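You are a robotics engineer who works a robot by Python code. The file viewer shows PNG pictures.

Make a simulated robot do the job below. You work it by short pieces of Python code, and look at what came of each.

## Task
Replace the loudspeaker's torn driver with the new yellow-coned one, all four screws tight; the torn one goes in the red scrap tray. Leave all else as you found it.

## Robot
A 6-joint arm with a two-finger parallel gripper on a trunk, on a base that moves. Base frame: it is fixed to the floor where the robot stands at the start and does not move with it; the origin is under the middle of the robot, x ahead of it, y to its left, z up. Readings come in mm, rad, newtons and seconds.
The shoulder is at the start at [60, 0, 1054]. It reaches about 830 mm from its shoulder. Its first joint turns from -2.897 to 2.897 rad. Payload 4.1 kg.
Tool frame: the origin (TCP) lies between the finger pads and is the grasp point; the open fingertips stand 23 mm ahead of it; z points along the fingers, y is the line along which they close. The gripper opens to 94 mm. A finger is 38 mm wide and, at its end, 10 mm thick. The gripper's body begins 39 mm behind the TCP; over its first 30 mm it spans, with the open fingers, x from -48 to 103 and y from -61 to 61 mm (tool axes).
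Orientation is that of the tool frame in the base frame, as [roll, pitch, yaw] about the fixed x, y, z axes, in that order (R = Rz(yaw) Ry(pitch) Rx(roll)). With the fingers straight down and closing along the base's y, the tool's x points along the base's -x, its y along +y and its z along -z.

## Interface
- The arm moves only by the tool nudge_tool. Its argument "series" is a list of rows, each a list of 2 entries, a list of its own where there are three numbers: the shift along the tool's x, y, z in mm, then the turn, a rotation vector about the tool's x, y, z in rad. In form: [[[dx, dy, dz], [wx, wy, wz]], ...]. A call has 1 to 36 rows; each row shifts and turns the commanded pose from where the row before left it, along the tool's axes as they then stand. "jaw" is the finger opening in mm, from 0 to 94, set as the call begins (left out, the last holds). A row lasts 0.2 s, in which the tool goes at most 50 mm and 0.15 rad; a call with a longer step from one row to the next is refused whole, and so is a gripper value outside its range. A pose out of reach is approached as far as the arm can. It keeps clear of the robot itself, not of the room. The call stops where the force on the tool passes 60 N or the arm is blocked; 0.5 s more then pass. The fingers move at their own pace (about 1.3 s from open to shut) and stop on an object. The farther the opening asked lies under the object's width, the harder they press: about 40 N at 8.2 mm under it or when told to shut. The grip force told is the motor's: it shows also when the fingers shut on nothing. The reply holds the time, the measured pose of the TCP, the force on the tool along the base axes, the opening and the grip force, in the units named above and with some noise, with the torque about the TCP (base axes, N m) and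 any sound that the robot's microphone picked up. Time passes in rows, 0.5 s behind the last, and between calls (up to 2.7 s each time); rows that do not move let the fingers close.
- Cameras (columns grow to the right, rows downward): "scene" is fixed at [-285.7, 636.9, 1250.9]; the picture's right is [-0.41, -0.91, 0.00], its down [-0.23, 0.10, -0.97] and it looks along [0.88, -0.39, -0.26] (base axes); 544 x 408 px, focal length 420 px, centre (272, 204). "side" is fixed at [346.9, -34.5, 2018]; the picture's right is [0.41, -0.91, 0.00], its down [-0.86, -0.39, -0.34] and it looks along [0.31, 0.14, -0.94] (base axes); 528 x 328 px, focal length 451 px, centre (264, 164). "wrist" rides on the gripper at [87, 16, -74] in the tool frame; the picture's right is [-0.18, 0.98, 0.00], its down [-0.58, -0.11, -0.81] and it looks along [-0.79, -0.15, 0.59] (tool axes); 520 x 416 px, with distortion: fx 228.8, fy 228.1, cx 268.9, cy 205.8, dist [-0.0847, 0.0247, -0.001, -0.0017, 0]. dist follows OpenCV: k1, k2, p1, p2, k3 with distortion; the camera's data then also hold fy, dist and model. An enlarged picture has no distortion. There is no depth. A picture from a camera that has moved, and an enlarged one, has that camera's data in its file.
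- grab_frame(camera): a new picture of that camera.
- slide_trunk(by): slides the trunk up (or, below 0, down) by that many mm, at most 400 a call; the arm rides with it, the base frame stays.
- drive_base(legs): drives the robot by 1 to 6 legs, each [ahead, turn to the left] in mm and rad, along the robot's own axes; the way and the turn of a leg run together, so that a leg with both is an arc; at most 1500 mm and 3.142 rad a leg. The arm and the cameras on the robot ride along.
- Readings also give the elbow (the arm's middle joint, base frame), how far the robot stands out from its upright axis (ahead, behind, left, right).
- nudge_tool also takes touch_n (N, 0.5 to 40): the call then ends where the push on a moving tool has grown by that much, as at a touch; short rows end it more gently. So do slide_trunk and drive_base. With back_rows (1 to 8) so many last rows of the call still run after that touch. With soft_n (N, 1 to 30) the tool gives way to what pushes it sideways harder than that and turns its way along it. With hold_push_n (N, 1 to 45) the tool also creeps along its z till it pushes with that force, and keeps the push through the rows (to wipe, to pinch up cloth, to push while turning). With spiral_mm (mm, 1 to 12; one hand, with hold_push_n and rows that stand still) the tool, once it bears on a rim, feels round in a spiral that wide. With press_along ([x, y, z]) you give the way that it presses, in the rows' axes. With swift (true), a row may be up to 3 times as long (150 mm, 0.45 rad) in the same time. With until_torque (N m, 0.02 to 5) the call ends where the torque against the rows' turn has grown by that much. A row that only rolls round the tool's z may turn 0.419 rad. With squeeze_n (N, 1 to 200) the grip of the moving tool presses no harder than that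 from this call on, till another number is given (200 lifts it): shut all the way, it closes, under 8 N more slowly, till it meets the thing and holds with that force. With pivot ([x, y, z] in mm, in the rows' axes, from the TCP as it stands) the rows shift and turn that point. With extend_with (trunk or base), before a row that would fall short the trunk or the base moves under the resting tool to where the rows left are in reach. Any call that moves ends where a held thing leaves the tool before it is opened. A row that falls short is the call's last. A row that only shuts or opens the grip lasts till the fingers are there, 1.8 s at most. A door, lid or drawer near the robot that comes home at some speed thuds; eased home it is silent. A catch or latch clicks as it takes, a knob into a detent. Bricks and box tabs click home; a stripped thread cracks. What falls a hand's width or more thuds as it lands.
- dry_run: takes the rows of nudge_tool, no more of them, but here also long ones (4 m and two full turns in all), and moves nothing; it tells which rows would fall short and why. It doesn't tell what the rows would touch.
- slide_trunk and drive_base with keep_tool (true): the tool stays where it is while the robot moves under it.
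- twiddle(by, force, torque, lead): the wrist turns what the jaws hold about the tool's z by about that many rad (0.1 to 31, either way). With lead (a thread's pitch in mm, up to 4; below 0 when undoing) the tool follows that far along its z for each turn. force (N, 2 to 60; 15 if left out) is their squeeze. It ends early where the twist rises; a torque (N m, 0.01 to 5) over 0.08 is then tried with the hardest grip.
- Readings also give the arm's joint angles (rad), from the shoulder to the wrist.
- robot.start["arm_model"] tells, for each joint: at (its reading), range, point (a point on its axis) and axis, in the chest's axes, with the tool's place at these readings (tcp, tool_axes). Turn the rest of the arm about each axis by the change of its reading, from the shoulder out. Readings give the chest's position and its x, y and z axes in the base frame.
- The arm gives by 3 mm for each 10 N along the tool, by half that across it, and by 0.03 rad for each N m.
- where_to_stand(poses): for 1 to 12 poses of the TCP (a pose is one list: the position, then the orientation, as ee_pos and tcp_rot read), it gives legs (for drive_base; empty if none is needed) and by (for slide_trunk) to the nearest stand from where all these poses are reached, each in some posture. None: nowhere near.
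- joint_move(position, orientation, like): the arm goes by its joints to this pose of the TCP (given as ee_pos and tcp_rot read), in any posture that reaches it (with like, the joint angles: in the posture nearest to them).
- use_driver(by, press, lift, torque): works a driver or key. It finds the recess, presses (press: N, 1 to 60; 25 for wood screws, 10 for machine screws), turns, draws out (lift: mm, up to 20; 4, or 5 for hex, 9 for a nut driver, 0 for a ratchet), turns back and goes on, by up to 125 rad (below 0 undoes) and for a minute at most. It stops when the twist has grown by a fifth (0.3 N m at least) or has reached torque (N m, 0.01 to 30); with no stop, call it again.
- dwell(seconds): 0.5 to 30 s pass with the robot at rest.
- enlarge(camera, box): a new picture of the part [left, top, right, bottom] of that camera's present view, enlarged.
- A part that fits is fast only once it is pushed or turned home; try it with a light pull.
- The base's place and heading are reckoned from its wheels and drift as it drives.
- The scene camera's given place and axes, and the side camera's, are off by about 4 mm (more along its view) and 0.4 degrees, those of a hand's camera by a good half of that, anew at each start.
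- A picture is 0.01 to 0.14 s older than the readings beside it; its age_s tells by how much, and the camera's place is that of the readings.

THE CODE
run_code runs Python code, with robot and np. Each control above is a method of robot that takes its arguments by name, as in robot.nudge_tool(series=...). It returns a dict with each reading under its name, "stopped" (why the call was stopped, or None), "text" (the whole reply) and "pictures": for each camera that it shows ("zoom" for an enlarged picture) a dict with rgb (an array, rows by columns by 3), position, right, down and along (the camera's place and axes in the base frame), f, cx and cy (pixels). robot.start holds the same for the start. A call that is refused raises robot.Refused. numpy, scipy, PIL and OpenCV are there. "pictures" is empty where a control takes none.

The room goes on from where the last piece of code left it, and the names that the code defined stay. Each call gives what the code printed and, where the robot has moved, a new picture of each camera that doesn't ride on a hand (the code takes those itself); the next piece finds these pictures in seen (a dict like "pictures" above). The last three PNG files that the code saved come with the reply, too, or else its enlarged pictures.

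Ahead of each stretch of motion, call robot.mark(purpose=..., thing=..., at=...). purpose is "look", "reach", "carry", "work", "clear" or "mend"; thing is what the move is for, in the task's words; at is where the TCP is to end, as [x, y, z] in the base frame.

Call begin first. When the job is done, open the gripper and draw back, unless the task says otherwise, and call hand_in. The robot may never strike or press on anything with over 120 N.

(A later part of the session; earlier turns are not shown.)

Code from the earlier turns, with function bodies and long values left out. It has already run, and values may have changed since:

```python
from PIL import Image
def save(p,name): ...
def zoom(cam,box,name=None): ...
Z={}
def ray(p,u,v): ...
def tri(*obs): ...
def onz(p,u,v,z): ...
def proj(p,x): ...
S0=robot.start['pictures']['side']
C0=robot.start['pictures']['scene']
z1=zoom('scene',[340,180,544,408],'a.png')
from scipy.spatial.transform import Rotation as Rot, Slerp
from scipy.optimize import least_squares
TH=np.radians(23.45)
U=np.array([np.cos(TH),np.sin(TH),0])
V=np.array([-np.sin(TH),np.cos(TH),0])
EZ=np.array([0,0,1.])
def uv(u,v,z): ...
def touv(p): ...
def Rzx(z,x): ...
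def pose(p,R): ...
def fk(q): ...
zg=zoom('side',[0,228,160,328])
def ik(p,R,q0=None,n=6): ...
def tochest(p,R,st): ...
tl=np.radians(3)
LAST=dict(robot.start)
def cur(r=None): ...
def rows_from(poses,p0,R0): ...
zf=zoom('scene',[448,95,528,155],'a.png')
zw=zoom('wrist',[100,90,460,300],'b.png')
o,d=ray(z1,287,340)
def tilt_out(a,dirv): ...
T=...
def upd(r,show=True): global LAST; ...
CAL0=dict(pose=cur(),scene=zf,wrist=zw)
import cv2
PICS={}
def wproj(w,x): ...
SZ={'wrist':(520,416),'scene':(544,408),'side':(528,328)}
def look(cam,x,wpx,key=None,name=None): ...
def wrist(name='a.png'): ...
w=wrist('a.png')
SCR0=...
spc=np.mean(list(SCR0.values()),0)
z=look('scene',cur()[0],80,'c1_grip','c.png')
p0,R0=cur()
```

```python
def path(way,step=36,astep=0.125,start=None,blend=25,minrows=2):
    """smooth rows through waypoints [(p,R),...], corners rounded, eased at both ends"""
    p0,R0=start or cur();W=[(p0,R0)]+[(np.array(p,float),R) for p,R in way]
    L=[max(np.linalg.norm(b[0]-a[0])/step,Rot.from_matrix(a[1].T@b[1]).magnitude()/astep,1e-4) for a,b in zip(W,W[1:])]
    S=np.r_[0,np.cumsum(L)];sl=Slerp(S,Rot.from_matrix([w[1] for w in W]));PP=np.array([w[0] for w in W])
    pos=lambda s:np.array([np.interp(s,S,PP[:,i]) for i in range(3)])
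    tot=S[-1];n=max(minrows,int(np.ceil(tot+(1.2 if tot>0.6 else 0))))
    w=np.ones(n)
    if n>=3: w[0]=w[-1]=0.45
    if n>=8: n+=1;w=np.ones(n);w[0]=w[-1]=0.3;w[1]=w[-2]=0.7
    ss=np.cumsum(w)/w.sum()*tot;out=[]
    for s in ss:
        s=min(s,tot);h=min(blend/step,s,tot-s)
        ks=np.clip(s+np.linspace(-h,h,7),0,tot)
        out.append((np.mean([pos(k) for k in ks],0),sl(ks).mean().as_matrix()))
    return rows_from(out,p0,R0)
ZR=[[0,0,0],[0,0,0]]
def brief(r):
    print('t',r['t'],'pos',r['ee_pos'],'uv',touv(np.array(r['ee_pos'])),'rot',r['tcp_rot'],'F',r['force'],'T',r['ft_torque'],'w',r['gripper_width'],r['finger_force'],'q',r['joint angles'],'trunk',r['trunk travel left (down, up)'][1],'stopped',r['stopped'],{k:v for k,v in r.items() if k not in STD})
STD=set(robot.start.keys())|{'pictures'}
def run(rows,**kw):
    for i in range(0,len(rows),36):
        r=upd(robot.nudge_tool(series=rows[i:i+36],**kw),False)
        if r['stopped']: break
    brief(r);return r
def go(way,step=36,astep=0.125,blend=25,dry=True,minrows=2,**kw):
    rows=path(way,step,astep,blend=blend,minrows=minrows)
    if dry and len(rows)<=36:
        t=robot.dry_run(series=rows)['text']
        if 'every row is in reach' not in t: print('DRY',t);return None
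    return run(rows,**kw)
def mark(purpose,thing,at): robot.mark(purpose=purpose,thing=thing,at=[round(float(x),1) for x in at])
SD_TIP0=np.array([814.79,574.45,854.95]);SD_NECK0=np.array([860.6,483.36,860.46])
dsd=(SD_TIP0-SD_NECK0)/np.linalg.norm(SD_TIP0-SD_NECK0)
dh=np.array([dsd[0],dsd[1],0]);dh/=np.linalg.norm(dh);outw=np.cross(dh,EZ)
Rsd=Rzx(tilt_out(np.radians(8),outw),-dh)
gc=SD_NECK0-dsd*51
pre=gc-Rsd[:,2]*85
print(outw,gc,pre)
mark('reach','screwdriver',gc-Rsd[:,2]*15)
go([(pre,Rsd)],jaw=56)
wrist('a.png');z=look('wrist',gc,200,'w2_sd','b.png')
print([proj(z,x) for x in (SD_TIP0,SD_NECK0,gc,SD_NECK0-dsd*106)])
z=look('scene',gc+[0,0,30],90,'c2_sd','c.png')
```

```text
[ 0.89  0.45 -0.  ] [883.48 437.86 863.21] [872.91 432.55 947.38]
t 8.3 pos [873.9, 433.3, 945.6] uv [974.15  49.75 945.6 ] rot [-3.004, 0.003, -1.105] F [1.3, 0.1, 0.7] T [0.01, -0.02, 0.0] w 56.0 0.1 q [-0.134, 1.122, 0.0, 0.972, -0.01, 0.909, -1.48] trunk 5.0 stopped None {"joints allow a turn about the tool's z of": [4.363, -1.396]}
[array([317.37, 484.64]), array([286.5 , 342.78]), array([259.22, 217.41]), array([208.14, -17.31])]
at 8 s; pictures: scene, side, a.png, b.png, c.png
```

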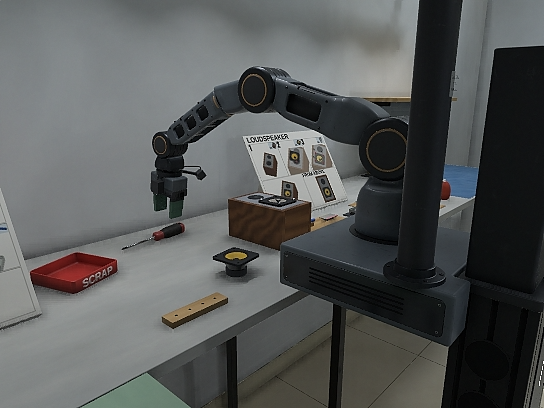

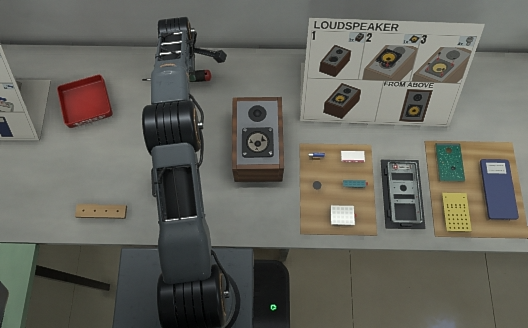

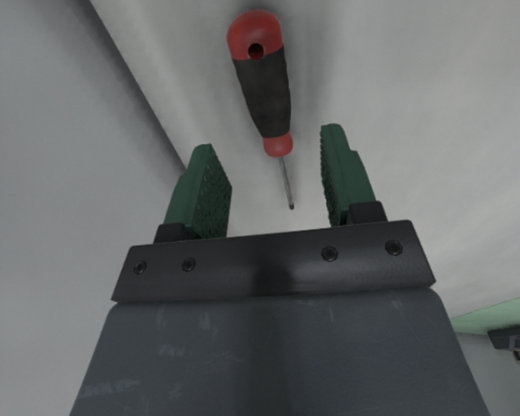

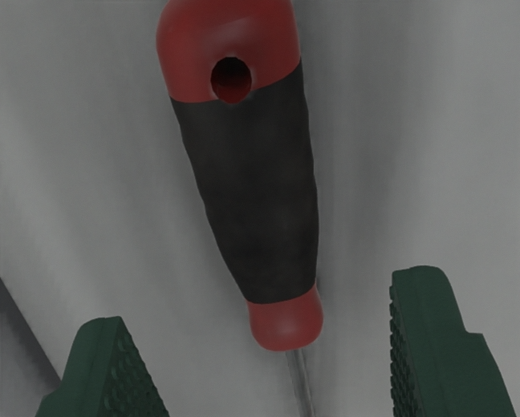

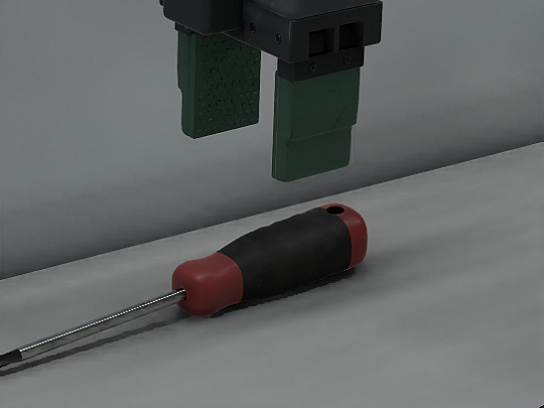

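```python
for k,z in Z.items(): z=dict(z);z['cam']='side' if k.endswith('side') else 'scene';PICS[k]=z
OBS=[]
def ob(key,**pts):
    global OBS
    for n,px in pts.items():
        OBS=[o for o in OBS if not(o[0]==key and o[1]==n)];OBS.append((key,n,np.array(px,float)))
TOOLOBS=[]
ob('sp_side',FL=(159,73),FR=(347,70),NR=(351,246),NL=(160,249))
ob('sp_scene',FL=(164,151),FR=(281,120),NR=(418,149),NL=(305,182))
ob('w1_sp',FL=(332,293),FR=(156,330),NR=(143,136),NL=(347,87))
ob('strip_side',nFL=(361,86),nFR=(461,74),nNR=(466,167),nNL=(366,180),h1=(75,247),h2=(121,248),h3=(167,249),h4=(214,250))
ob('new_scene',nFL=(277,91),nFR=(352,56),nNR=(443,81),nNL=(370,118),h1=(110,337),h2=(167,312),h3=(220,288),h4=(271,265.5))
ob('sd_side',sdtip=(45,174),sdhole=(439,133));ob('sd_scene',sdtip=(62,283),sdhole=(430,117));ob('w2_sd',sdhole=(231,79));ob('c2_sd',sdhole=(335,210))
TOOLOBS+=[('c1_grip',[0,52,23],(174.7,271.3)),('c1_grip',[0,-52,23],(333,270.8))]
def camfix(pic,c):
    B=np.column_stack([pic['right'],pic['down'],pic['along']]);q=dict(pic)
    q['position']=np.array(pic['position'])+B@c[:3];B=B@Rot.from_rotvec(c[3:6]).as_matrix()
    q['right'],q['down'],q['along']=B.T;return q
CAM={'wrist':np.zeros(6),'scene':np.zeros(6),'side':np.zeros(6)};PT={}
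def fx(pic):
    if isinstance(pic,str): pic=PICS[pic]
    return camfix(pic,CAM[pic['cam']])
def bundle(show=True):
    names=sorted({n for k,n,_ in OBS if sum(o[1]==n for o in OBS)>=2});cams=list(CAM)
    O=[o for o in OBS if o[1] in names]
    wp=sorted({tuple(np.round(PICS[k]['tool'][0],1)) for k,_,_ in O if PICS[k]['cam']=='wrist'})
    x0=np.r_[np.concatenate([CAM[c] for c in cams]),np.concatenate([tri(*[(fx(k),*px) for k,m,px in O if m==n])[0] for n in names]),np.zeros(6*len(wp))]
    def f(x,rep=False):
        C={c:x[6*i:6*i+6] for i,c in enumerate(cams)};X={n:x[18+3*i:21+3*i] for i,n in enumerate(names)};E=x[18+3*len(names):].reshape(-1,6)
        res=[C['wrist']/[1.5,1.5,2.5,.003,.003,.003],C['scene']/[5,5,8,.008,.008,.008],C['side']/[5,5,8,.008,.008,.008],(E/[.2,.2,.2,.001,.001,.001]).ravel()];cache={}
        for k,n,px in O:
            if k not in cache:
                pc=PICS[k];c=C[pc['cam']]
                if pc['cam']=='wrist': c=c+E[wp.index(tuple(np.round(pc['tool'][0],1)))]
                cache[k]=camfix(pc,c)
            e=proj(cache[k],X[n])-px;res.append(e/1.0)
            if rep and np.linalg.norm(e)>1.8: print('  res',k,n,e)
        for k,t,px in TOOLOBS:
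            pc=PICS[k]
            if pc['cam']=='wrist':
                B=np.column_stack([pc['right'],pc['down'],pc['along']]);Rt=B@WB.T;pt=np.array(pc['position'])-Rt@WP
            else: pt,Rt=pc['tool']
            e=proj(camfix(pc,C[pc['cam']]),pt+Rt@np.array(t))-px;res.append(e/1.5)
            if rep: print('  tool',k,t,e)
        return np.concatenate(res)
    r=least_squares(f,x0,loss='soft_l1',f_scale=2,x_scale='jac')
    for i,c in enumerate(cams): CAM[c]=r.x[6*i:6*i+6]
    for i,n in enumerate(names): PT[n]=r.x[18+3*i:21+3*i]
    if show:
        f(r.x,True);sd=np.sqrt(np.diag(np.linalg.inv(r.jac.T@r.jac)))
        for i,c in enumerate(cams): print(c,CAM[c][:3],CAM[c][3:]*1000,'sd',sd[6*i:6*i+3],sd[6*i+3:6*i+6]*1000)
        for i,n in enumerate(names): print(n,PT[n],sd[18+3*i:21+3*i])
ws=[CAL0['wrist']|{'tool':CAL0['pose']},PICS['w1_sp'],PICS['w2_sd']]
for w in ws: print(w['tool'][1].T@(w['position']-w['tool'][0]),Rot.from_matrix(w['tool'][1].T@np.column_stack([w['right'],w['down'],w['along']])).as_rotvec()*1000)
for i in range(4):
    w=wrist(None);print(w['position'],np.array(w['along'])*1000)
WP=np.mean([w['tool'][1].T@(w['position']-w['tool'][0]) for w in ws],0)
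WB=Rot.from_matrix([w['tool'][1].T@np.column_stack([w['right'],w['down'],w['along']]) for w in ws]).mean().as_matrix()
bundle()
z=look('wrist',SD_TIP0,90,'w2_tip','a.png')
p0,R0=cur()
z=look('wrist',p0+R0@[8,28,23],80,'w2_fl','b.png');print([proj(z,p0+R0@np.array(t)) for t in ([19,28,23],[19,38,23],[-19,28,23])])
z=look('wrist',p0+R0@[8,-28,23],80,'w2_fr','c.png');print([proj(z,p0+R0@np.array(t)) for t in ([19,-28,23],[19,-38,23],[-19,-28,23])])
```

```text
[ 88.56  15.69 -74.17] [-674.61 -816.51 1610.23]
[ 86.5   15.91 -74.31] [-677.31 -814.31 1611.79]
[ 86.93  18.18 -73.85] [-678.14 -816.08 1610.96]
[ 887.9  342.8 1016. ] [-153.4  812.  -563.1]
[ 887.9  342.8 1016. ] [-153.4  812.  -563.1]
[ 887.9  342.8 1016. ] [-153.4  812.  -563.1]
[ 887.9  342.8 1016. ] [-153.4  812.  -563.1]
  tool c1_grip [0, 52, 23] [-0.4   0.04]
  tool c1_grip [0, -52, 23] [ 0.48 -0.18]
wrist [-0.8  -0.12 -1.89] [ 0.4   0.54 -1.24] sd [1.1  1.22 1.48] [2.67 2.54 2.75]
scene [-1.37 -0.36  4.87] [ 1.61  7.3  -4.22] sd [3.34 3.95 5.7 ] [3.62 2.93 3.14]
side [ 1.57 -0.57 -0.4 ] [-0.77  1.68  1.58] sd [4.1  3.68 4.78] [3.23 3.47 2.83]
FL [752.19 199.66 969.46] [1.04 0.57 1.91]
FR [779.65 141.58 969.36] [1.15 0.62 1.86]
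NL [694.46 172.11 969.31] [0.98 0.62 1.75]
NR [721.89 114.39 968.92] [1.05 0.71 1.69]
h1 [409.09 510.58 863.58] [1.99 1.75 3.11]
h2 [420.73 483.04 863.57] [1.91 1.64 3.03]
h3 [432.5  455.78 863.66] [1.84 1.54 2.96]
h4 [444.56 428.07 863.39] [1.77 1.44 2.88]
nFL [575.33 384.2  895.38] [1.3  1.16 2.61]
nFR [609.56 329.41 895.2 ] [1.21 1.   2.5 ]
nNL [521.38 350.73 894.89] [1.43 1.14 2.51]
nNR [555.08 296.46 894.77] [1.33 1.01 2.39]
sdhole [899.41 397.22 881.91] [1.18 1.26 3.12]
sdtip [815.06 567.16 856.27] [1.32 2.   3.53]
[array([252.31,  98.72]), array([386.33,  77.23]), array([261.61, 436.54])]
[array([215.38, 111.68]), array([101.28, 129.98]), array([365.82, 411.37])]
at 8 s; pictures: a.png, b.png, c.png
```

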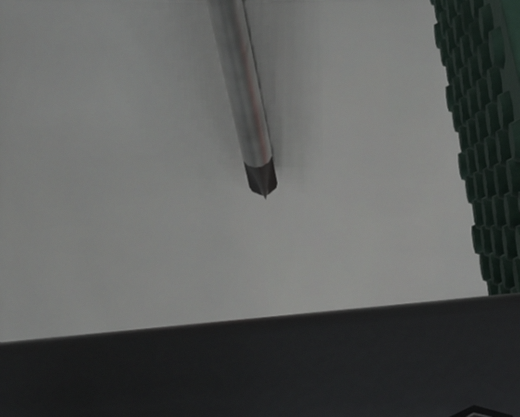

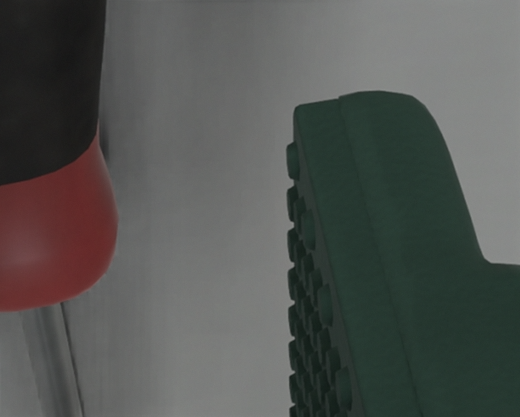

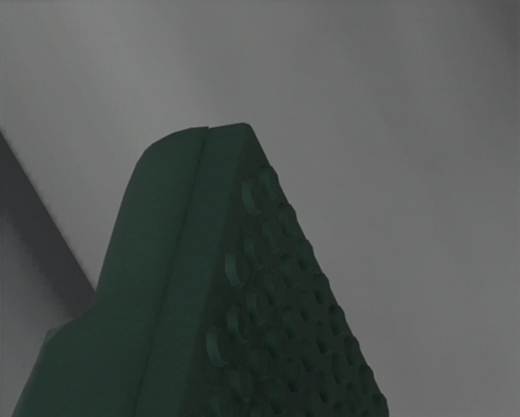

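```python
WP=np.array([87.,16.,-74.]);OFFS=[]
def curcam():
    w=robot.grab_frame(camera='wrist')['pictures']['wrist']
    B=Rot.from_matrix(np.column_stack([w['right'],w['down'],w['along']])).as_matrix();Rt=B@WB.T
    return np.array(w['position'])-Rt@WP,Rt
def rd(r=None):
    r=r or LAST
    return np.array(r['ee_pos'],float),Rot.from_euler('xyz',r['tcp_rot']).as_matrix()
CUR=curcam()
def cur(): return CUR[0].copy(),CUR[1].copy()
def upd(r,show=True):
    global LAST,CUR
    LAST=r;CUR=curcam();p,R=rd(r)
    OFFS.append(np.r_[CUR[1].T@(p-CUR[0]),1000*Rot.from_matrix(CUR[1].T@R).as_rotvec(),p-CUR[0]])
    if show: print(r['text'])
    return r
def brief(r):
    p,R=cur()
    print('t',r['t'],'pos',p,'(read',r['ee_pos'],') uv',touv(p),'zaxis*1000',R[:,2]*1000,'F',r['force'],'T',r['ft_torque'],'w',r['gripper_width'],r['finger_force'],'q',r['joint angles'],'trunk',r['trunk travel left (down, up)'][1],'stopped',r['stopped'],{k:v for k,v in r.items() if k not in STD})
TOOLOBS+=[('w2_fl',[19,28.35,23],(294,105)),('w2_fr',[19,-28.35,23],(248,122))]
ob('w2_tip',sdtip=(266,198))
pt,Rt=cur();PICS['c2_sd']['tool']=(pt,Rt)
print([proj(fx('c2_sd'),pt+Rt@np.array(t)) for t in ([-19,38,23],[19,38,23],[-19,-28,23],[19,-28,23])])
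TOOLOBS+=[('c2_sd',[19,-28.35,23],(258.5,124)),('c2_sd',[-19,-28.35,23],(195,139))]
bundle();print(cur()[0],pre)
```

```text
[array([281.34, 184.75]), array([347.96, 166.91]), array([191.79, 140.08]), array([258.47, 123.85])]
  tool c1_grip [0, 52, 23] [-0.01  0.08]
  tool c1_grip [0, -52, 23] [ 0.29 -0.23]
  tool w2_fl [19, 28.35, 23] [0.16 1.35]
  tool w2_fr [19, -28.35, 23] [-0.01 -1.6 ]
  tool c2_sd [19, -28.35, 23] [ 0.72 -0.81]
  tool c2_sd [-19, -28.35, 23] [-2.29  0.43]
wrist [-0.86 -0.5  -0.36] [2.24 1.16 1.11] sd [0.26 0.28 0.33] [2.03 1.99 1.93]
scene [-3.27 -0.23  3.24] [ 1.4   8.65 -3.56] sd [2.85 3.64 1.47] [3.05 2.38 1.02]
side [ 3.08 -0.26  0.82] [-0.55 -0.13  3.13] sd [3.8  3.51 3.58] [3.06 3.19 1.99]
FL [752.1  200.04 969.13] [0.7  0.44 0.57]
FR [779.36 141.95 969.08] [0.74 0.44 0.59]
NL [694.43 172.56 968.97] [0.67 0.47 0.61]
NR [721.69 114.84 968.63] [0.69 0.45 0.59]
h1 [409.48 511.85 863.03] [1.25 1.26 1.47]
h2 [421.09 484.25 863.03] [1.22 1.22 1.43]
h3 [432.83 456.93 863.11] [1.19 1.19 1.39]
h4 [444.86 429.17 862.84] [1.16 1.15 1.35]
nFL [575.6  385.05 894.94] [0.99 0.87 1.08]
nFR [609.73 330.16 894.77] [0.96 0.79 1.01]
nNL [521.61 351.59 894.41] [1.03 0.95 1.16]
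nNR [555.21 297.23 894.31] [1.   0.86 1.08]
sdhole [899.17 397.64 881.71] [0.35 0.36 0.62]
sdtip [815.72 568.03 855.9 ] [0.53 0.6  0.59]
[871.87 432.45 945.25] [872.91 432.55 947.38]
at 8 s; pictures: none, as the robot has not moved
```

```python
SDOFF=np.array([-0.3,-6.7,1.4])
gc=SD_NECK0-dsd*53+SDOFF
G_SD=(gc-Rsd[:,2]*16.5,Rsd)
mark('reach','screwdriver',G_SD[0])
go([G_SD],step=20)
run([ZR],jaw=0)
G_SD_real=cur()
wrist('a.png');z=look('scene',gc+[0,0,10],90,'c3_sd','b.png');print(G_SD[0],OFFS)
```

```text
t 9.6 pos [879.61 429.3  883.62] (read [880.4, 429.9, 883.9] ) uv [977.8   43.8  883.62] zaxis*1000 [ 125.61   60.32 -990.24] F [0.0, 0.0, -0.2] T [0.0, -0.04, 0.01] w 56.0 0.0 q [-0.124, 1.271, 0.0, 0.878, -0.019, 0.853, -1.484] trunk 5.0 stopped None {"joints allow a turn about the tool's z of": [4.363, -1.396]}
t 10.5 pos [880.05 429.37 883.89] (read [880.8, 429.9, 884.1] ) uv [978.23  43.7  883.89] zaxis*1000 [ 126.69   61.14 -990.06] F [-0.2, -0.9, 0.4] T [0.02, 0.02, -0.03] w 31.7 39.7 q [-0.124, 1.271, 0.0, 0.876, -0.019, 0.853, -1.484] trunk 5.0 stopped None {'mean force': [0.14, 0.04, 0.17], "joints allow a turn about the tool's z of": [4.363, -1.396]}
[882.03 428.35 881.06] [array([-0.18, -1.01, -0.14,  1.81,  0.59,  1.71,  0.79,  0.6 ,  0.28]), array([-0.13, -0.93, -0.08,  0.47,  2.96,  1.65,  0.75,  0.53,  0.21])]
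at 11 s; pictures: scene, side, a.png, b.png
```

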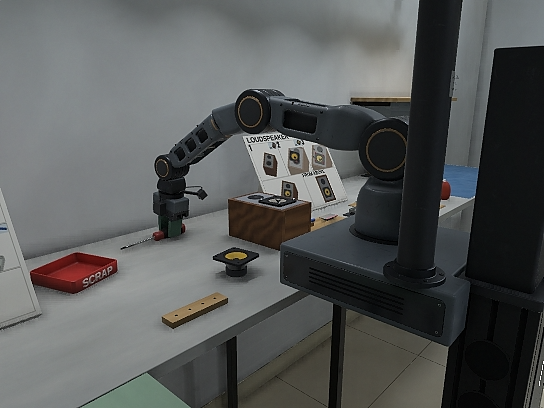

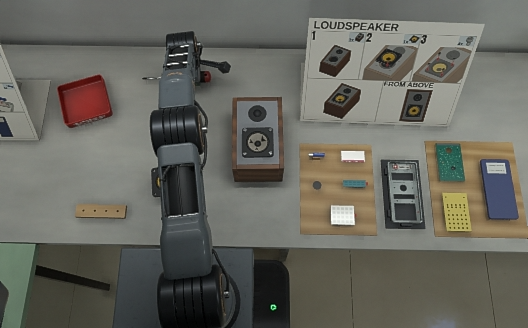

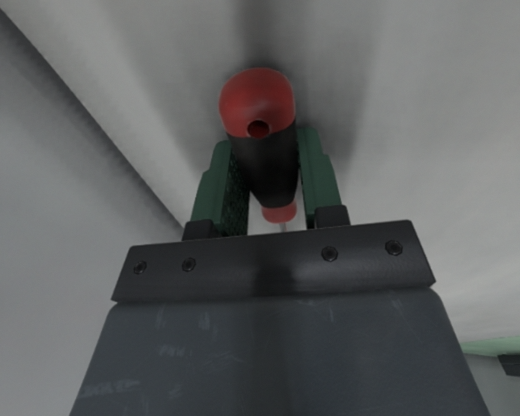

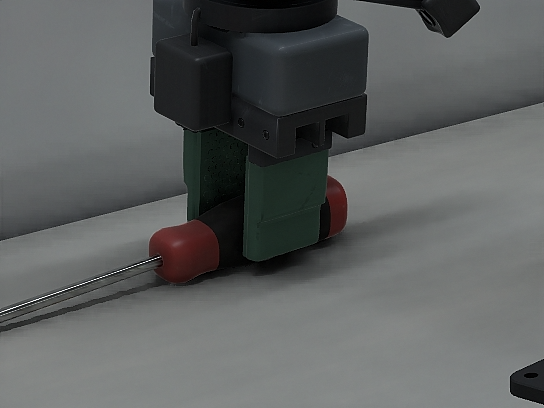

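```python
zg['cam']='side';PICS['green_side']=zg
zz=dict(zoom('scene',[40,290,200,408]));zz['cam']='scene';PICS['green_scene']=zz
g,e=tri((fx('green_side'),120,53),(fx('green_scene'),362,289));print(touv(g),e,touv(onz(fx('green_side'),69,326,g[2])),touv(onz(fx('green_side'),27,212,g[2])))
yaw=np.arctan2(V[1],V[0])-np.arctan2(dh[1],dh[0])
Rput=Rot.from_euler('z',yaw).as_matrix()@Rsd
p0,R0=cur()
VE=touv(g)[1]
put=uv(395,VE+9,884)
mark('carry','screwdriver',put)
go([(p0+[-15,-7,70],Rsd),(uv(470,VE-25,955),Rput),(put+[0,0,30],Rput)],blend=35)
wrist('a.png');look('scene',put+V*30,160,'c4','b.png');look('side',put,110,'s4','c.png');print(put+[0,0,30],OFFS[-1])
```

```text
[492.29 421.36 848.99] [0.86, 0.86] [288.96 421.09 848.99] [369.91 469.18 848.99]
t 15.9 pos [192.98 551.3  912.12] (read [192.7, 550.4, 912.4] ) uv [396.44 428.97 912.12] zaxis*1000 [ 125.77   49.14 -990.84] F [-1.0, -1.0, -1.4] T [-0.03, 0.01, 0.02] w 31.7 39.7 q [-1.515, 0.799, 0.0, 1.744, -0.239, 0.611, 0.15] trunk 5.0 stopped None {"joints allow a turn about the tool's z of": [2.793, -3.142]}
[191.12 552.   914.  ] [ 0.72  0.58 -0.36  0.24 -0.95 -1.24 -0.28 -0.9   0.28]
at 16 s; pictures: scene, side, a.png, b.png, c.png
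```

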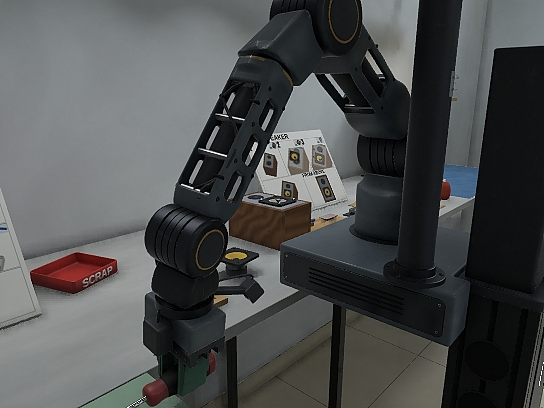

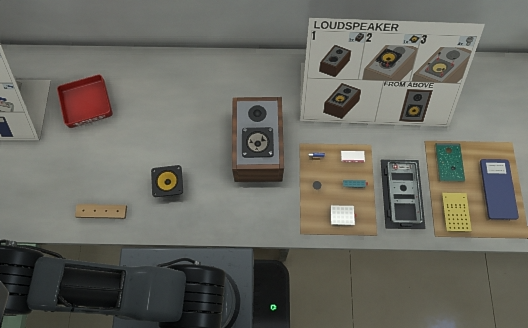

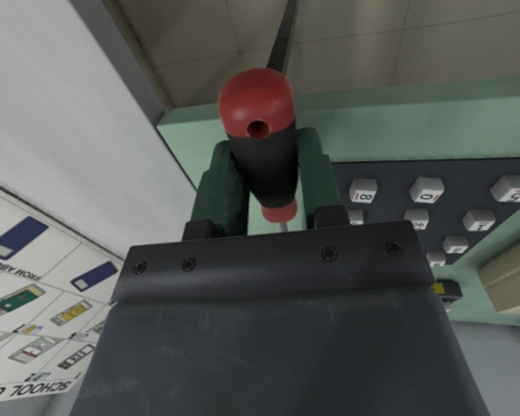

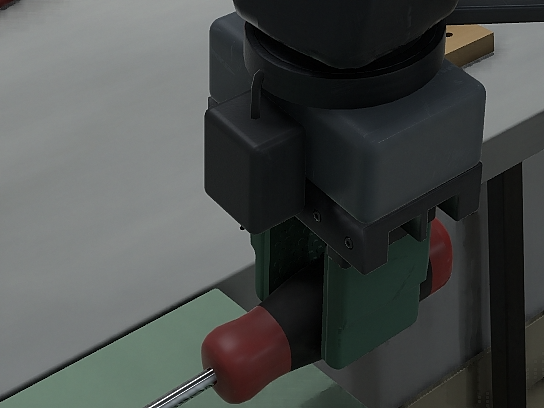

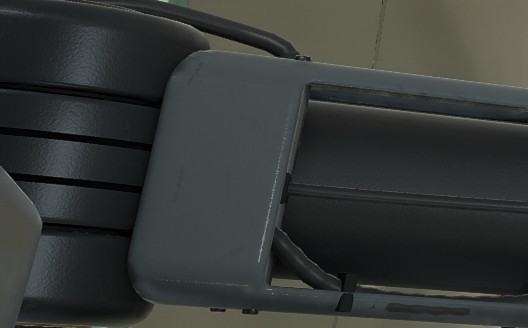

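```python
C0=dict(C0);C0['cam']='scene';S0=dict(S0);S0['cam']='side'
print([proj(fx(C0),uv(398,v,849)) for v in (421,480,540,590)],[proj(fx(S0),uv(398,v,849)) for v in (421,480,540,590)])
z=dict(zoom('wrist',[120,40,520,360],'a.png'));z['cam']='wrist';z['tool']=cur();PICS['w4']=z
im=z['rgb'].copy()
for u in (370,398,440,490):
    for v in (421.3,470,530,590,700):
        px=proj(fx(z),uv(u,v,849));cv2.circle(im,tuple(int(round(x)) for x in px),2,(255,255,0),-1)
Image.fromarray(im).resize((1040,832)).save('a.png')
z=look('scene',uv(398,500,893),200,'c4b','b.png')
z=look('wrist',uv(398,380,893),130,'w4b','c.png')
for v in (370,375,380): print(v,proj(fx('w4b'),uv(398,v,895)),proj(fx('c4'),uv(398,v,895)))
```

```text
[array([186.05, 403.79]), array([146.99, 428.94]), array([100.13, 459.11]), array([ 54.06, 488.76])] [array([ 29.54, 281.37]), array([  6.22, 281.  ]), array([-17.48, 280.61]), array([-37.22, 280.3 ])]
370 [239.13 125.77] [446.77 233.44]
375 [253.09 183.3 ] [437.34 238.91]
380 [265.79 235.61] [427.8  244.44]
at 16 s; pictures: a.png, b.png, c.png
```

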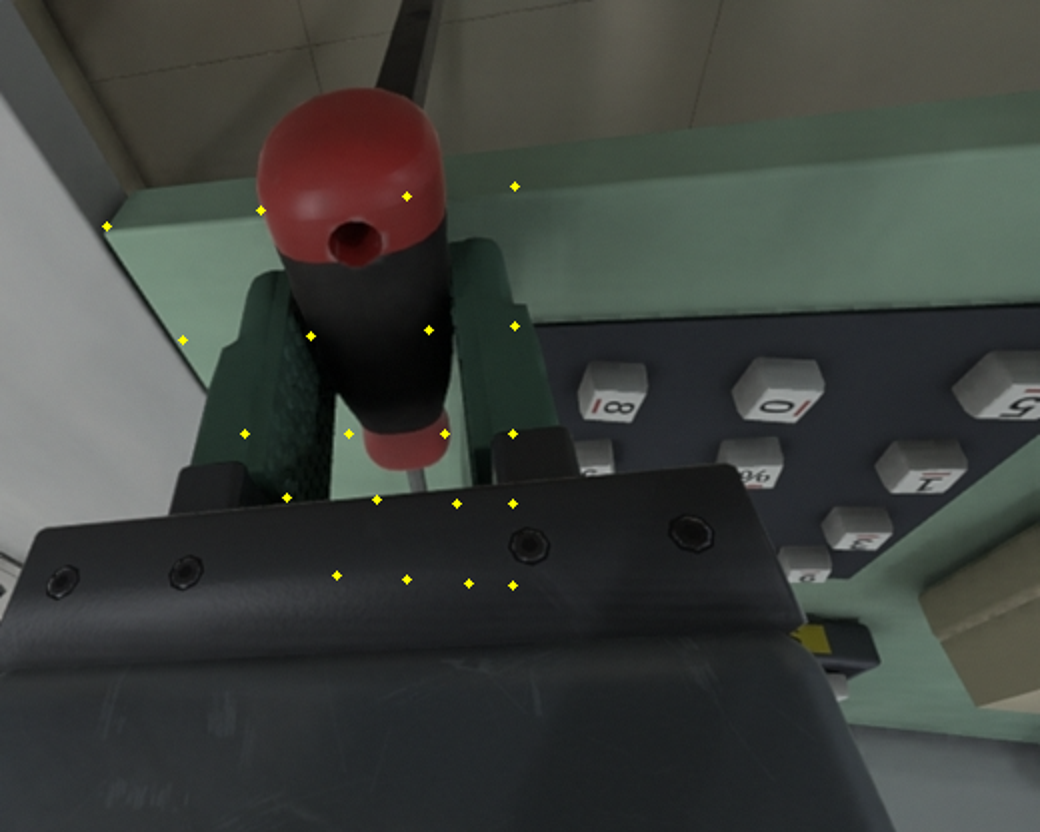

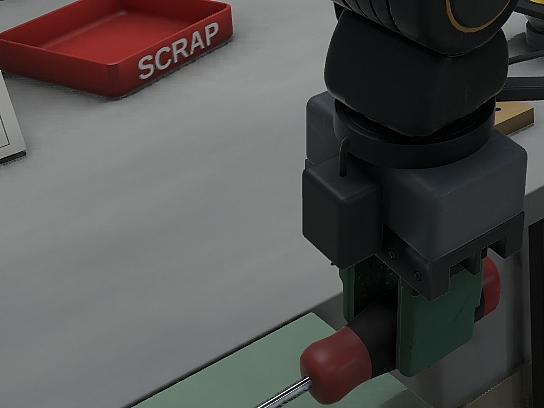

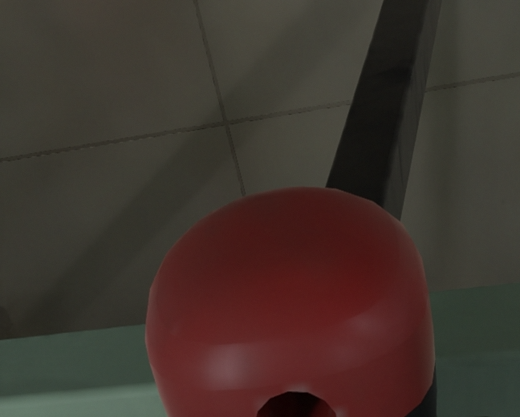

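```python
def lin(d,steps,R=None):
    """rows for a straight shift: list of world displacement vectors"""
    R=cur()[1] if R is None else R
    return [[[float(x) for x in R.T@(np.array(d,float)*s)],[0,0,0]] for s in steps]
rows=lin(V*3.5+U*0.5-EZ*24,[.2]*5)+lin(-EZ,[2,1.2]+[0.8]*10)
run(rows,touch_n=3)
print(robot.dwell(seconds=0.5)['text']) if False else None
look('scene',uv(398,450,870),140,'c5','a.png');wrist('b.png');
```

```text
t 18.6 pos [194.38 554.57 884.86] (read [194.2, 555.4, 883.9] ) uv [399.02 431.41 884.86] zaxis*1000 [ 125.31   52.74 -990.72] F [-1.1, 1.4, 0.9] T [0.06, -0.02, 0.0] w 31.4 40.0 q [-1.508, 0.878, 0.0, 1.709, -0.258, 0.565, 0.166] trunk 5.0 stopped stopped in row 11: the force on the tool changed by as much as was asked; the commanded pose now lies on the row's line, as far along as the tool got {"joints allow a turn about the tool's z of": [2.793, -3.142], 'stopped in row 11': "the force on the tool changed by as much as was asked; the commanded pose now lies on the row's line, as far along as the tool got"}
at 19 s; pictures: scene, side, a.png, b.png
```

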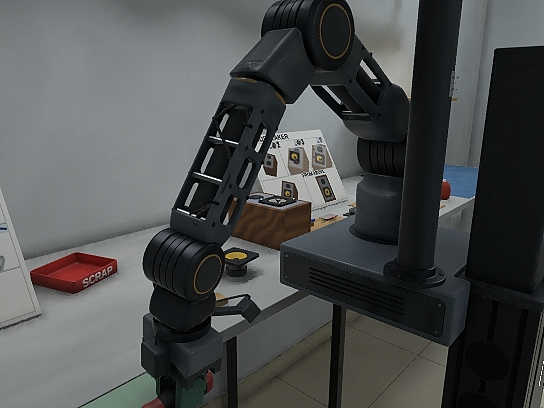

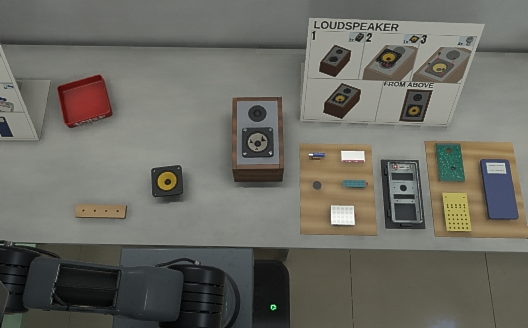

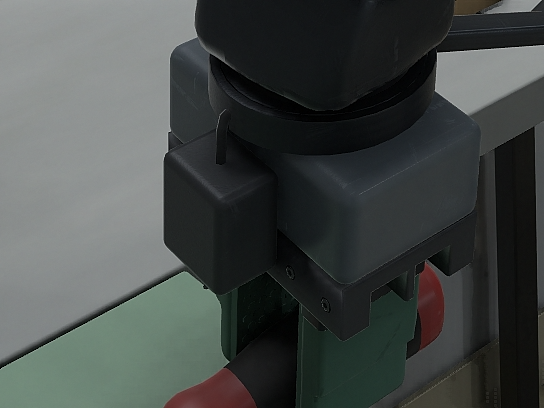

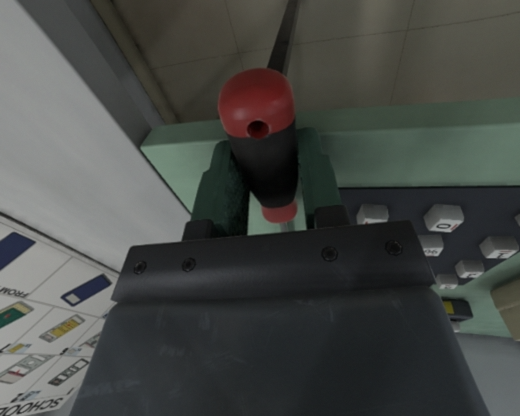

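```python
G_PUT=cur()
mark('clear','screwdriver',G_PUT[0])
run([ZR],jaw=54)
def chest(): return np.array(LAST['chest position']),Rot.from_matrix(np.array(LAST['chest axes']).T).as_matrix()
def fkw(q):
    c,Rc=chest();p,R=fk(q);return c+Rc@p,Rc@R
def ikw(p,R,q0=None):
    c,Rc=chest();return ik(Rc.T@(p-c),Rc.T@R,q0)[0]
q=np.array(LAST['joint angles']);pf,Rf=fkw(q);print(pf-cur()[0],Rot.from_matrix(Rf@cur()[1].T).as_rotvec()*1000)
def jpath(pts,Rend,qseed,n,frac=None,wfun=None):
    """TCP follows pts; the wrist joints go evenly from their present to their final angles"""
    p0,R0=cur();q0=np.array(LAST['joint angles']);e,q1=ikw(pts[-1],Rend,qseed);assert e<2,(e,q1)
    PP=np.array([p0]+list(pts));S=np.array([0]+list(frac)) if frac is not None else np.r_[0,np.cumsum(np.linalg.norm(np.diff(PP,axis=0),axis=1))];S=S/S[-1]
    pos=lambda s:np.array([np.interp(s,S,PP[:,i]) for i in range(3)])
    w=np.ones(n);w[0]=w[-1]=.3;w[1]=w[-2]=.7;ss=np.cumsum(w)/w.sum();out=[];qq=q0.copy()
    e0=Rot.from_matrix(R0@fkw(q0)[1].T).as_rotvec()
    for s in ss:
        s=min(s,1);h=min(.06,s,1-s);p=np.mean([pos(k) for k in s+np.linspace(-h,h,7)],0)
        t=wfun(s) if wfun else s
        qq[4:]=q0[4:]+(q1[4:]-q0[4:])*t
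        def f(x): qq[[0,1,3]]=x;return fkw(qq)[0]-p
        qq[[0,1,3]]=least_squares(f,qq[[0,1,3]].copy()).x
        out.append((p,Rot.from_rotvec(e0*(1-s)).as_matrix()@Rot.from_matrix(fkw(qq)[1]).as_matrix()))
    out[-1]=(np.array(pts[-1]),Rend)
    return out
Redge=Rzx(V*np.cos(tl)-EZ*np.sin(tl),-EZ)
QEDGE=[-1.36,1.26,0,2.12,-0.21,-1.75,-0.05]
out=jpath([uv(400,412,896),uv(401,392,884),uv(401,390,872)],Redge,QEDGE,22,frac=[.25,.75,1])
for p,R in out[::3]: print(touv(p),touv(R[:,2]),touv(R[:,1]))
rows=rows_from(out,*cur());print(robot.dry_run(series=rows)['text'])
wrist('b.png');look('scene',uv(398,450,870),140,'c6','a.png');
```

```text
t 19.5 pos [191.7  553.69 883.95] (read [192.4, 555.1, 884.0] ) uv [396.21 431.67 883.95] zaxis*1000 [ 127.08   52.72 -990.49] F [-1.0, 0.8, -0.3] T [-0.04, 0.02, -0.01] w 53.5 0.0 q [-1.51, 0.878, 0.0, 1.71, -0.258, 0.565, 0.169] trunk 5.0 stopped None {'mean force': [0.42, 0.18, 0.2], "joints allow a turn about the tool's z of": [2.793, -3.142]}
[ 1.38  0.59 -0.61] [-1.76  0.25  0.62]
[396.44 430.49 884.67] [ 0.13  0.02 -0.99] [-0.99 -0.   -0.13]
[398.48 419.87 891.18] [ 0.07  0.22 -0.97] [-1.   -0.01 -0.08]
[400.08 410.06 894.7 ] [ 0.02  0.43 -0.9 ] [-1.   -0.01 -0.03]
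[400.4 404.  891.2] [-0.01  0.62 -0.79] [-1.   -0.02  0.  ]
[400.7 398.  887.6] [-0.03  0.77 -0.64] [-1.   -0.02  0.02]
[400.97 392.55 883.59] [-0.02  0.89 -0.46] [-1.   -0.02  0.02]
[401.  390.8 876.8] [-0.01  0.97 -0.24] [-1.   -0.01  0.01]
[401. 390. 872.] [ 0.    1.   -0.05] [-1.  0. -0.]
every row is in reach
at 20 s; pictures: scene, side, b.png, a.png
```

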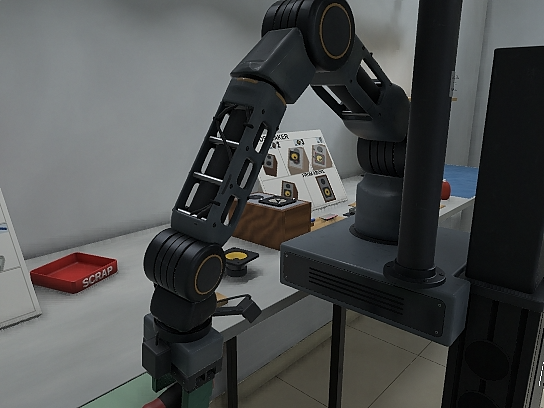

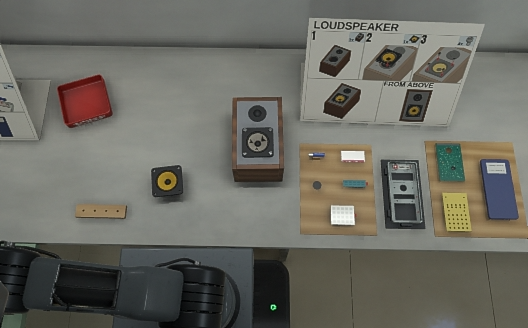

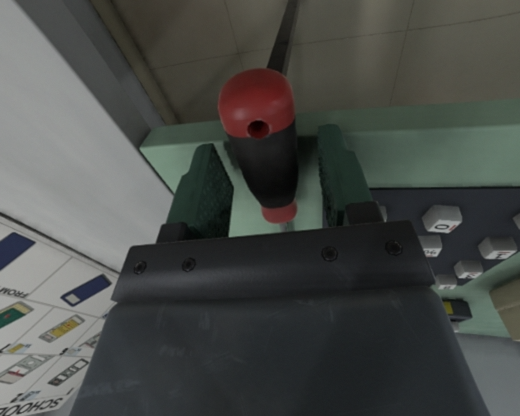

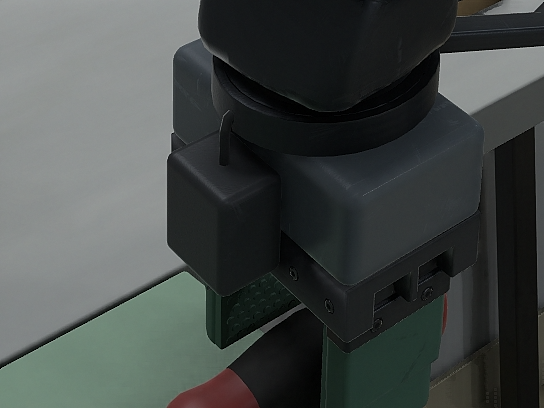

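```python
def avgpose(r):
    a=curcam();b=rd(r)
    return (a[0]+b[0])/2,Rot.from_matrix([a[1],b[1]]).mean().as_matrix()
LOG=[]
def upd(r,show=True):
    global LAST,CUR
    LAST=r;CUR=avgpose(r);LOG.append(dict(t=r['t'],cam=curcam(),rd=rd(r),fk=fkw(np.array(r['joint angles'])),chest=np.array(r['chest position']),q=r['joint angles']))
    if show: print(r['text'])
    return r
z=look('wrist',uv(401,395,880),130,'w6_hole','c.png')
z=look('wrist',uv(490,422,850),90,'w6_corner')
mark('reach','screwdriver',uv(401,398,866))
run(rows)
wrist('a.png');look('scene',uv(398,430,870),140,'c7','b.png');
print({k:(v[0] if isinstance(v,tuple) else v) for k,v in LOG[-1].items()})
```

```text
t 24.4 pos [214.93 517.91 872.17] (read [215.0, 518.3, 872.8] ) uv [403.29 389.61 872.17] zaxis*1000 [-400.32  914.99  -50.33] F [0.1, -0.6, 0.1] T [0.0, -0.01, 0.04] w 53.5 0.0 q [-1.349, 1.257, 0.0, 2.142, -0.22, -1.772, -0.058] trunk 5.0 stopped None {"joints allow a turn about the tool's z of": [2.967, -2.967]}
{'t': 24.4, 'cam': array([214.87, 517.53, 871.55]), 'rd': array([215. , 518.3, 872.8]), 'fk': array([214.45, 518.11, 872.8 ]), 'chest': array([ 280.3,   79.3, 1154.8]), 'q': [-1.349, 1.257, 0.0, 2.142, -0.22, -1.772, -0.058]}
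at 24 s; pictures: scene, side, c.png, a.png, b.png
```

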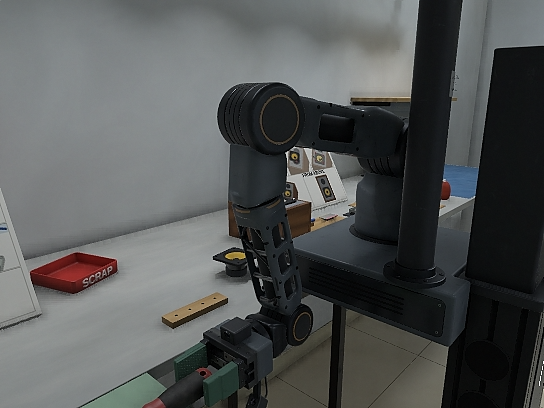

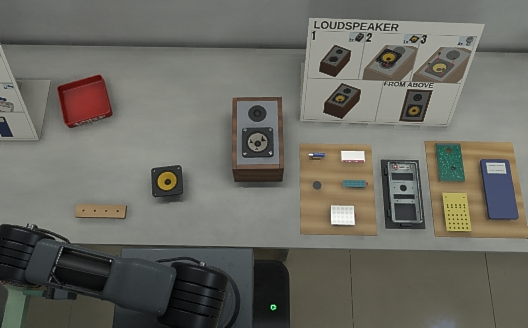

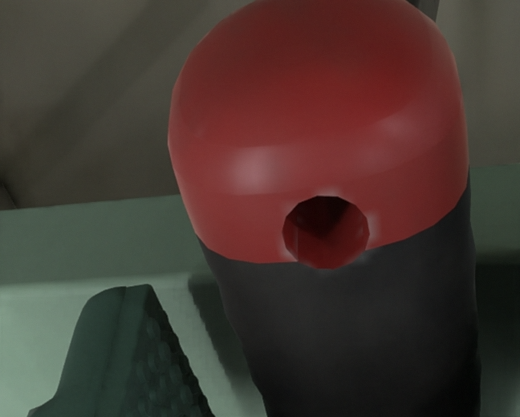

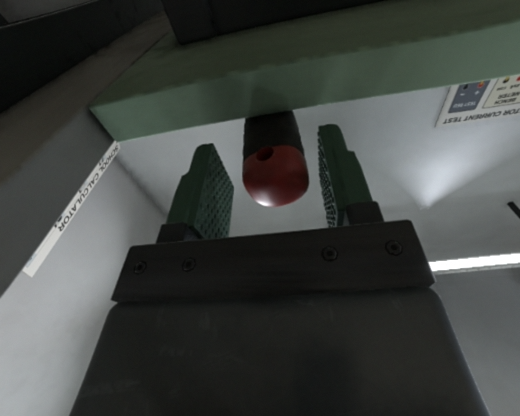

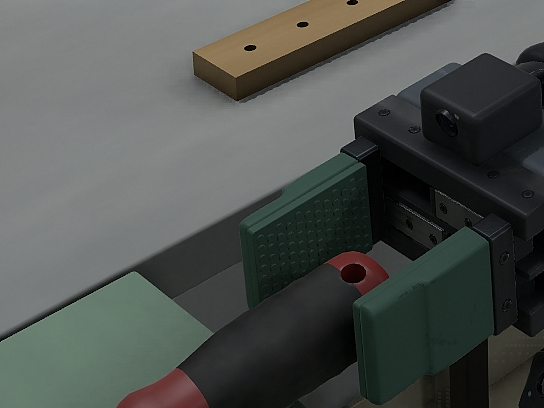

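```python
top,e=tri((fx('w6_hole'),326,232),(fx('c7'),353,273));print('top hole',touv(top),e)
z=look('wrist',uv(401,400,860),170,'w7','a.png')
z=look('scene',uv(401,440,866),100,'c7b','b.png')
z=look('wrist',uv(490,422,840),90,'w7_corner','c.png')
print(proj(fx('w7_corner'),uv(491,422,850)),proj(fx('c7'),uv(491,422,850)))
for v in (420,422,424):print(v,proj(fx('w7'),uv(430,v,850)),proj(fx('w7'),uv(375,v,850)))
pt,Rt=cur();print([proj(fx('c7'),pt+Rt@np.array(t)) for t in ([-19,-27,23],[19,-27,23],[-19,27,23],[19,27,23])])
```

```text
top hole [394.16 394.05 883.36] [0.05, 0.05]
[329.37 299.06] [136.38 272.81]
420 [ 93.6  123.86] [403.18  72.17]
422 [ 95.32 117.69] [401.63  66.14]
424 [ 97.01 111.63] [400.12  60.24]
[array([243.95, 238.47]), array([253.84, 327.63]), array([340.64, 307.08]), array([349.22, 400.47])]
at 24 s; pictures: a.png, b.png, c.png
```

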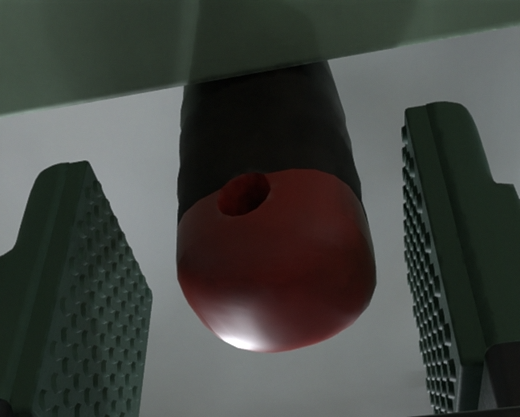

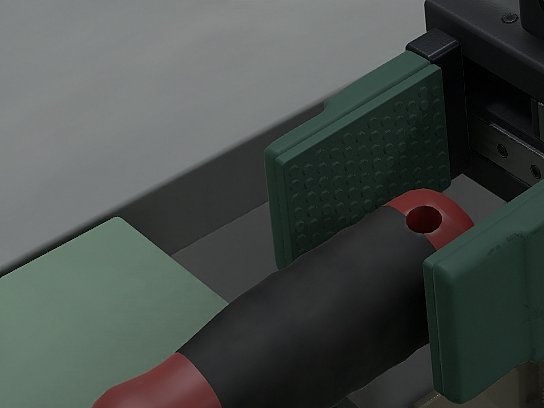

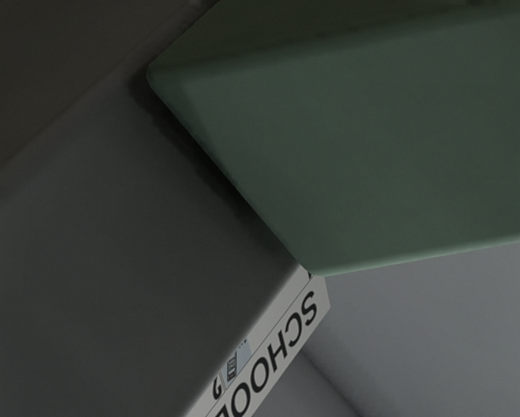

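```python
def onplane(p,u,v,n,dval):
    o,d=ray(p,u,v);return o+d*(dval-o@n)/(d@n)
c,e=tri((fx('w7_corner'),313,275),(fx('c7'),134,272.5));print(touv(c),e)
bot=onplane(fx('w7'),244,194,V,392.5);print('bottom',touv(bot))
for px in [(178,170),(358,170),(177,255),(376,255),(184,85),(329,62)]: print(px,touv(onz(fx('w7'),*px,868)))
for px in [(178,350),(222,408),(230,303),(325,385),(385,205),(440,250)]: print(px,touv(onplane(fx('c7b'),*px,U,398.5)))
for L in LOG: print(L['cam'][0]-L['rd'][0],Rot.from_matrix(L['cam'][1]@L['rd'][1].T).as_rotvec()*1000)
save(PICS['w6_corner'],'a.png');print(proj(fx('w6_corner'),c))
```

```text
[492.26 422.77 848.53] [1.15, 1.15]
bottom [401.75 392.5  849.29]
(178, 170) [419.93 428.31 868.  ]
(358, 170) [383.82 419.44 868.  ]
(177, 255) [418.02 402.38 868.  ]
(376, 255) [382.94 395.69 868.  ]
(184, 85) [421.17 461.97 868.  ]
(329, 62) [386.72 461.09 868.  ]
(178, 350) [398.5  461.79 883.57]
(222, 408) [398.5  451.49 861.31]
(230, 303) [398.5  447.48 887.78]
(325, 385) [398.5  422.65 849.76]
(385, 205) [398.5  402.28 889.64]
(440, 250) [398.5  385.9  867.54]
[-0.13 -0.77 -1.25] [-1.33 -0.01 -1.48]
[266.55 220.51]
at 24 s; pictures: a.png
```

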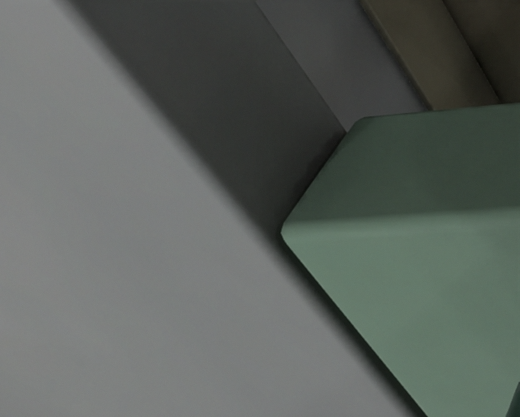

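```python
Rg=Redge@Rot.from_euler('z',np.radians(-9)).as_matrix();print(touv(Rg[:,1]))
go([(uv(400.3,399.5,866.3),Rg)],step=5,astep=0.07)
z=look('wrist',uv(401,400,860),170,'w8','a.png')
z=look('scene',uv(401,440,866),110,'c8','b.png')
pt,Rt=cur()
for k,n in (('w8','a.png'),('c8','b.png')):
    im=PICS[k]['rgb'].copy()
    if k[0]=='w': pt,Rt=curcam()
    else: pt,Rt=cur()
    for s in range(-20,100,10): cv2.circle(im,tuple(int(round(x)) for x in proj(fx(k),pt+Rt[:,2]*s)),2,(255,255,0),-1)
    for t in ([-19,-27,23],[19,-27,23],[-19,27,23],[19,27,23]): cv2.circle(im,tuple(int(round(x)) for x in proj(fx(k),pt+Rt@np.array(t))),2,(0,255,255),-1)
    Image.fromarray(im).save(n)
```

```text
[-0.99 -0.01 -0.16]
t 25.5 pos [206.61 526.09 867.19] (read [206.3, 526.2, 867.5] ) uv [398.91 400.42 867.19] zaxis*1000 [-394.09  917.67  -50.81] F [0.3, 0.1, -0.5] T [-0.06, 0.03, -0.03] w 53.5 0.0 q [-1.375, 1.271, 0.0, 2.101, -0.185, -1.747, -0.201] trunk 5.0 stopped None {"joints allow a turn about the tool's z of": [3.142, -2.793]}
at 26 s; pictures: scene, side, a.png, b.png
```

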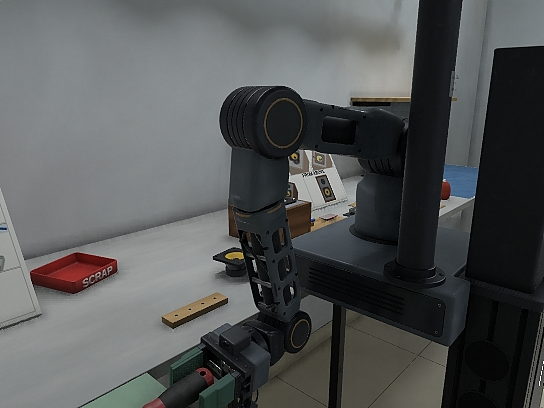

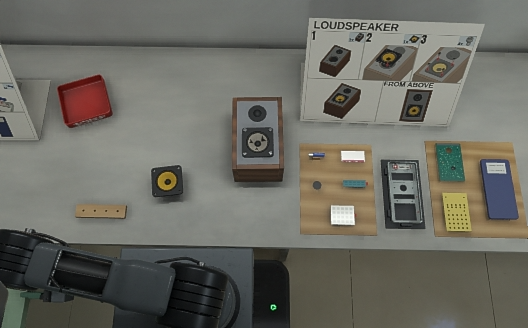

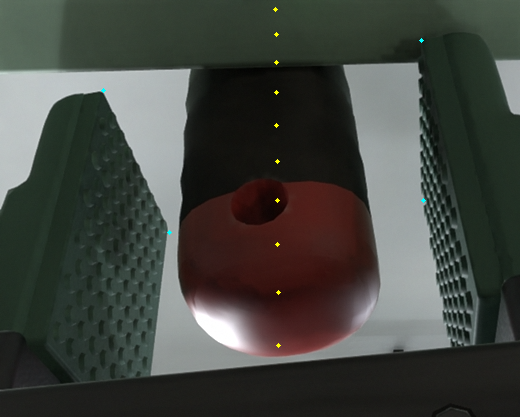

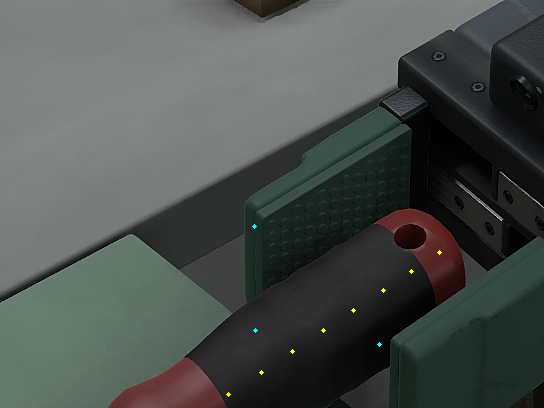

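```python
run([ZR],jaw=0)
G_EDGE=cur();Q_EDGE=LAST['joint angles']
z=look('wrist',uv(401,400,860),170,'w9','a.png')
for k in ('FL','FR','NR','NL'): print(k,touv(PT[k]))
def Rdown(a):  # a = heading of the tool's x, from -U, counter-clockwise from above
    return Rzx(-EZ,Rot.from_euler('z',a).apply(-U))
for a in (0,-0.3,1.2,-1.8): print(a,ikw(PT['NL']+[0,0,200],Rdown(a),[0.2,0.3,0,1.7,0,1.1,a]))
```

```text
t 26.7 pos [206.42 526.21 866.93] (read [206.1, 526.3, 867.2] ) uv [398.77 400.61 866.93] zaxis*1000 [-393.43  917.93  -51.05] F [-0.4, -0.3, -0.4] T [0.01, 0.02, 0.0] w 31.7 40.2 q [-1.375, 1.272, 0.0, 2.1, -0.183, -1.747, -0.199] trunk 5.0 stopped None {'mean force': [0.08, 0.16, 0.38], "joints allow a turn about the tool's z of": [3.142, -2.793]}
FL [ 769.59 -115.78  969.13]
FR [ 771.48 -179.91  969.08]
NR [ 707.78 -181.84  968.63]
NL [ 705.74 -118.04  968.97]
0 (0.0, array([ 0.23,  0.04,  0.  ,  2.  ,  0.  ,  1.1 , -0.22]))
-0.3 (0.0, array([0.23, 0.04, 0.  , 2.  , 0.  , 1.1 , 0.08]))
1.2 (0.0, array([ 0.23,  0.04,  0.  ,  2.  ,  0.  ,  1.1 , -1.42]))
-1.8 (49.0, array([ 0.34,  0.02,  0.  ,  2.05, -2.86, -1.05, -1.81]))
at 27 s; pictures: scene, side, a.png
```

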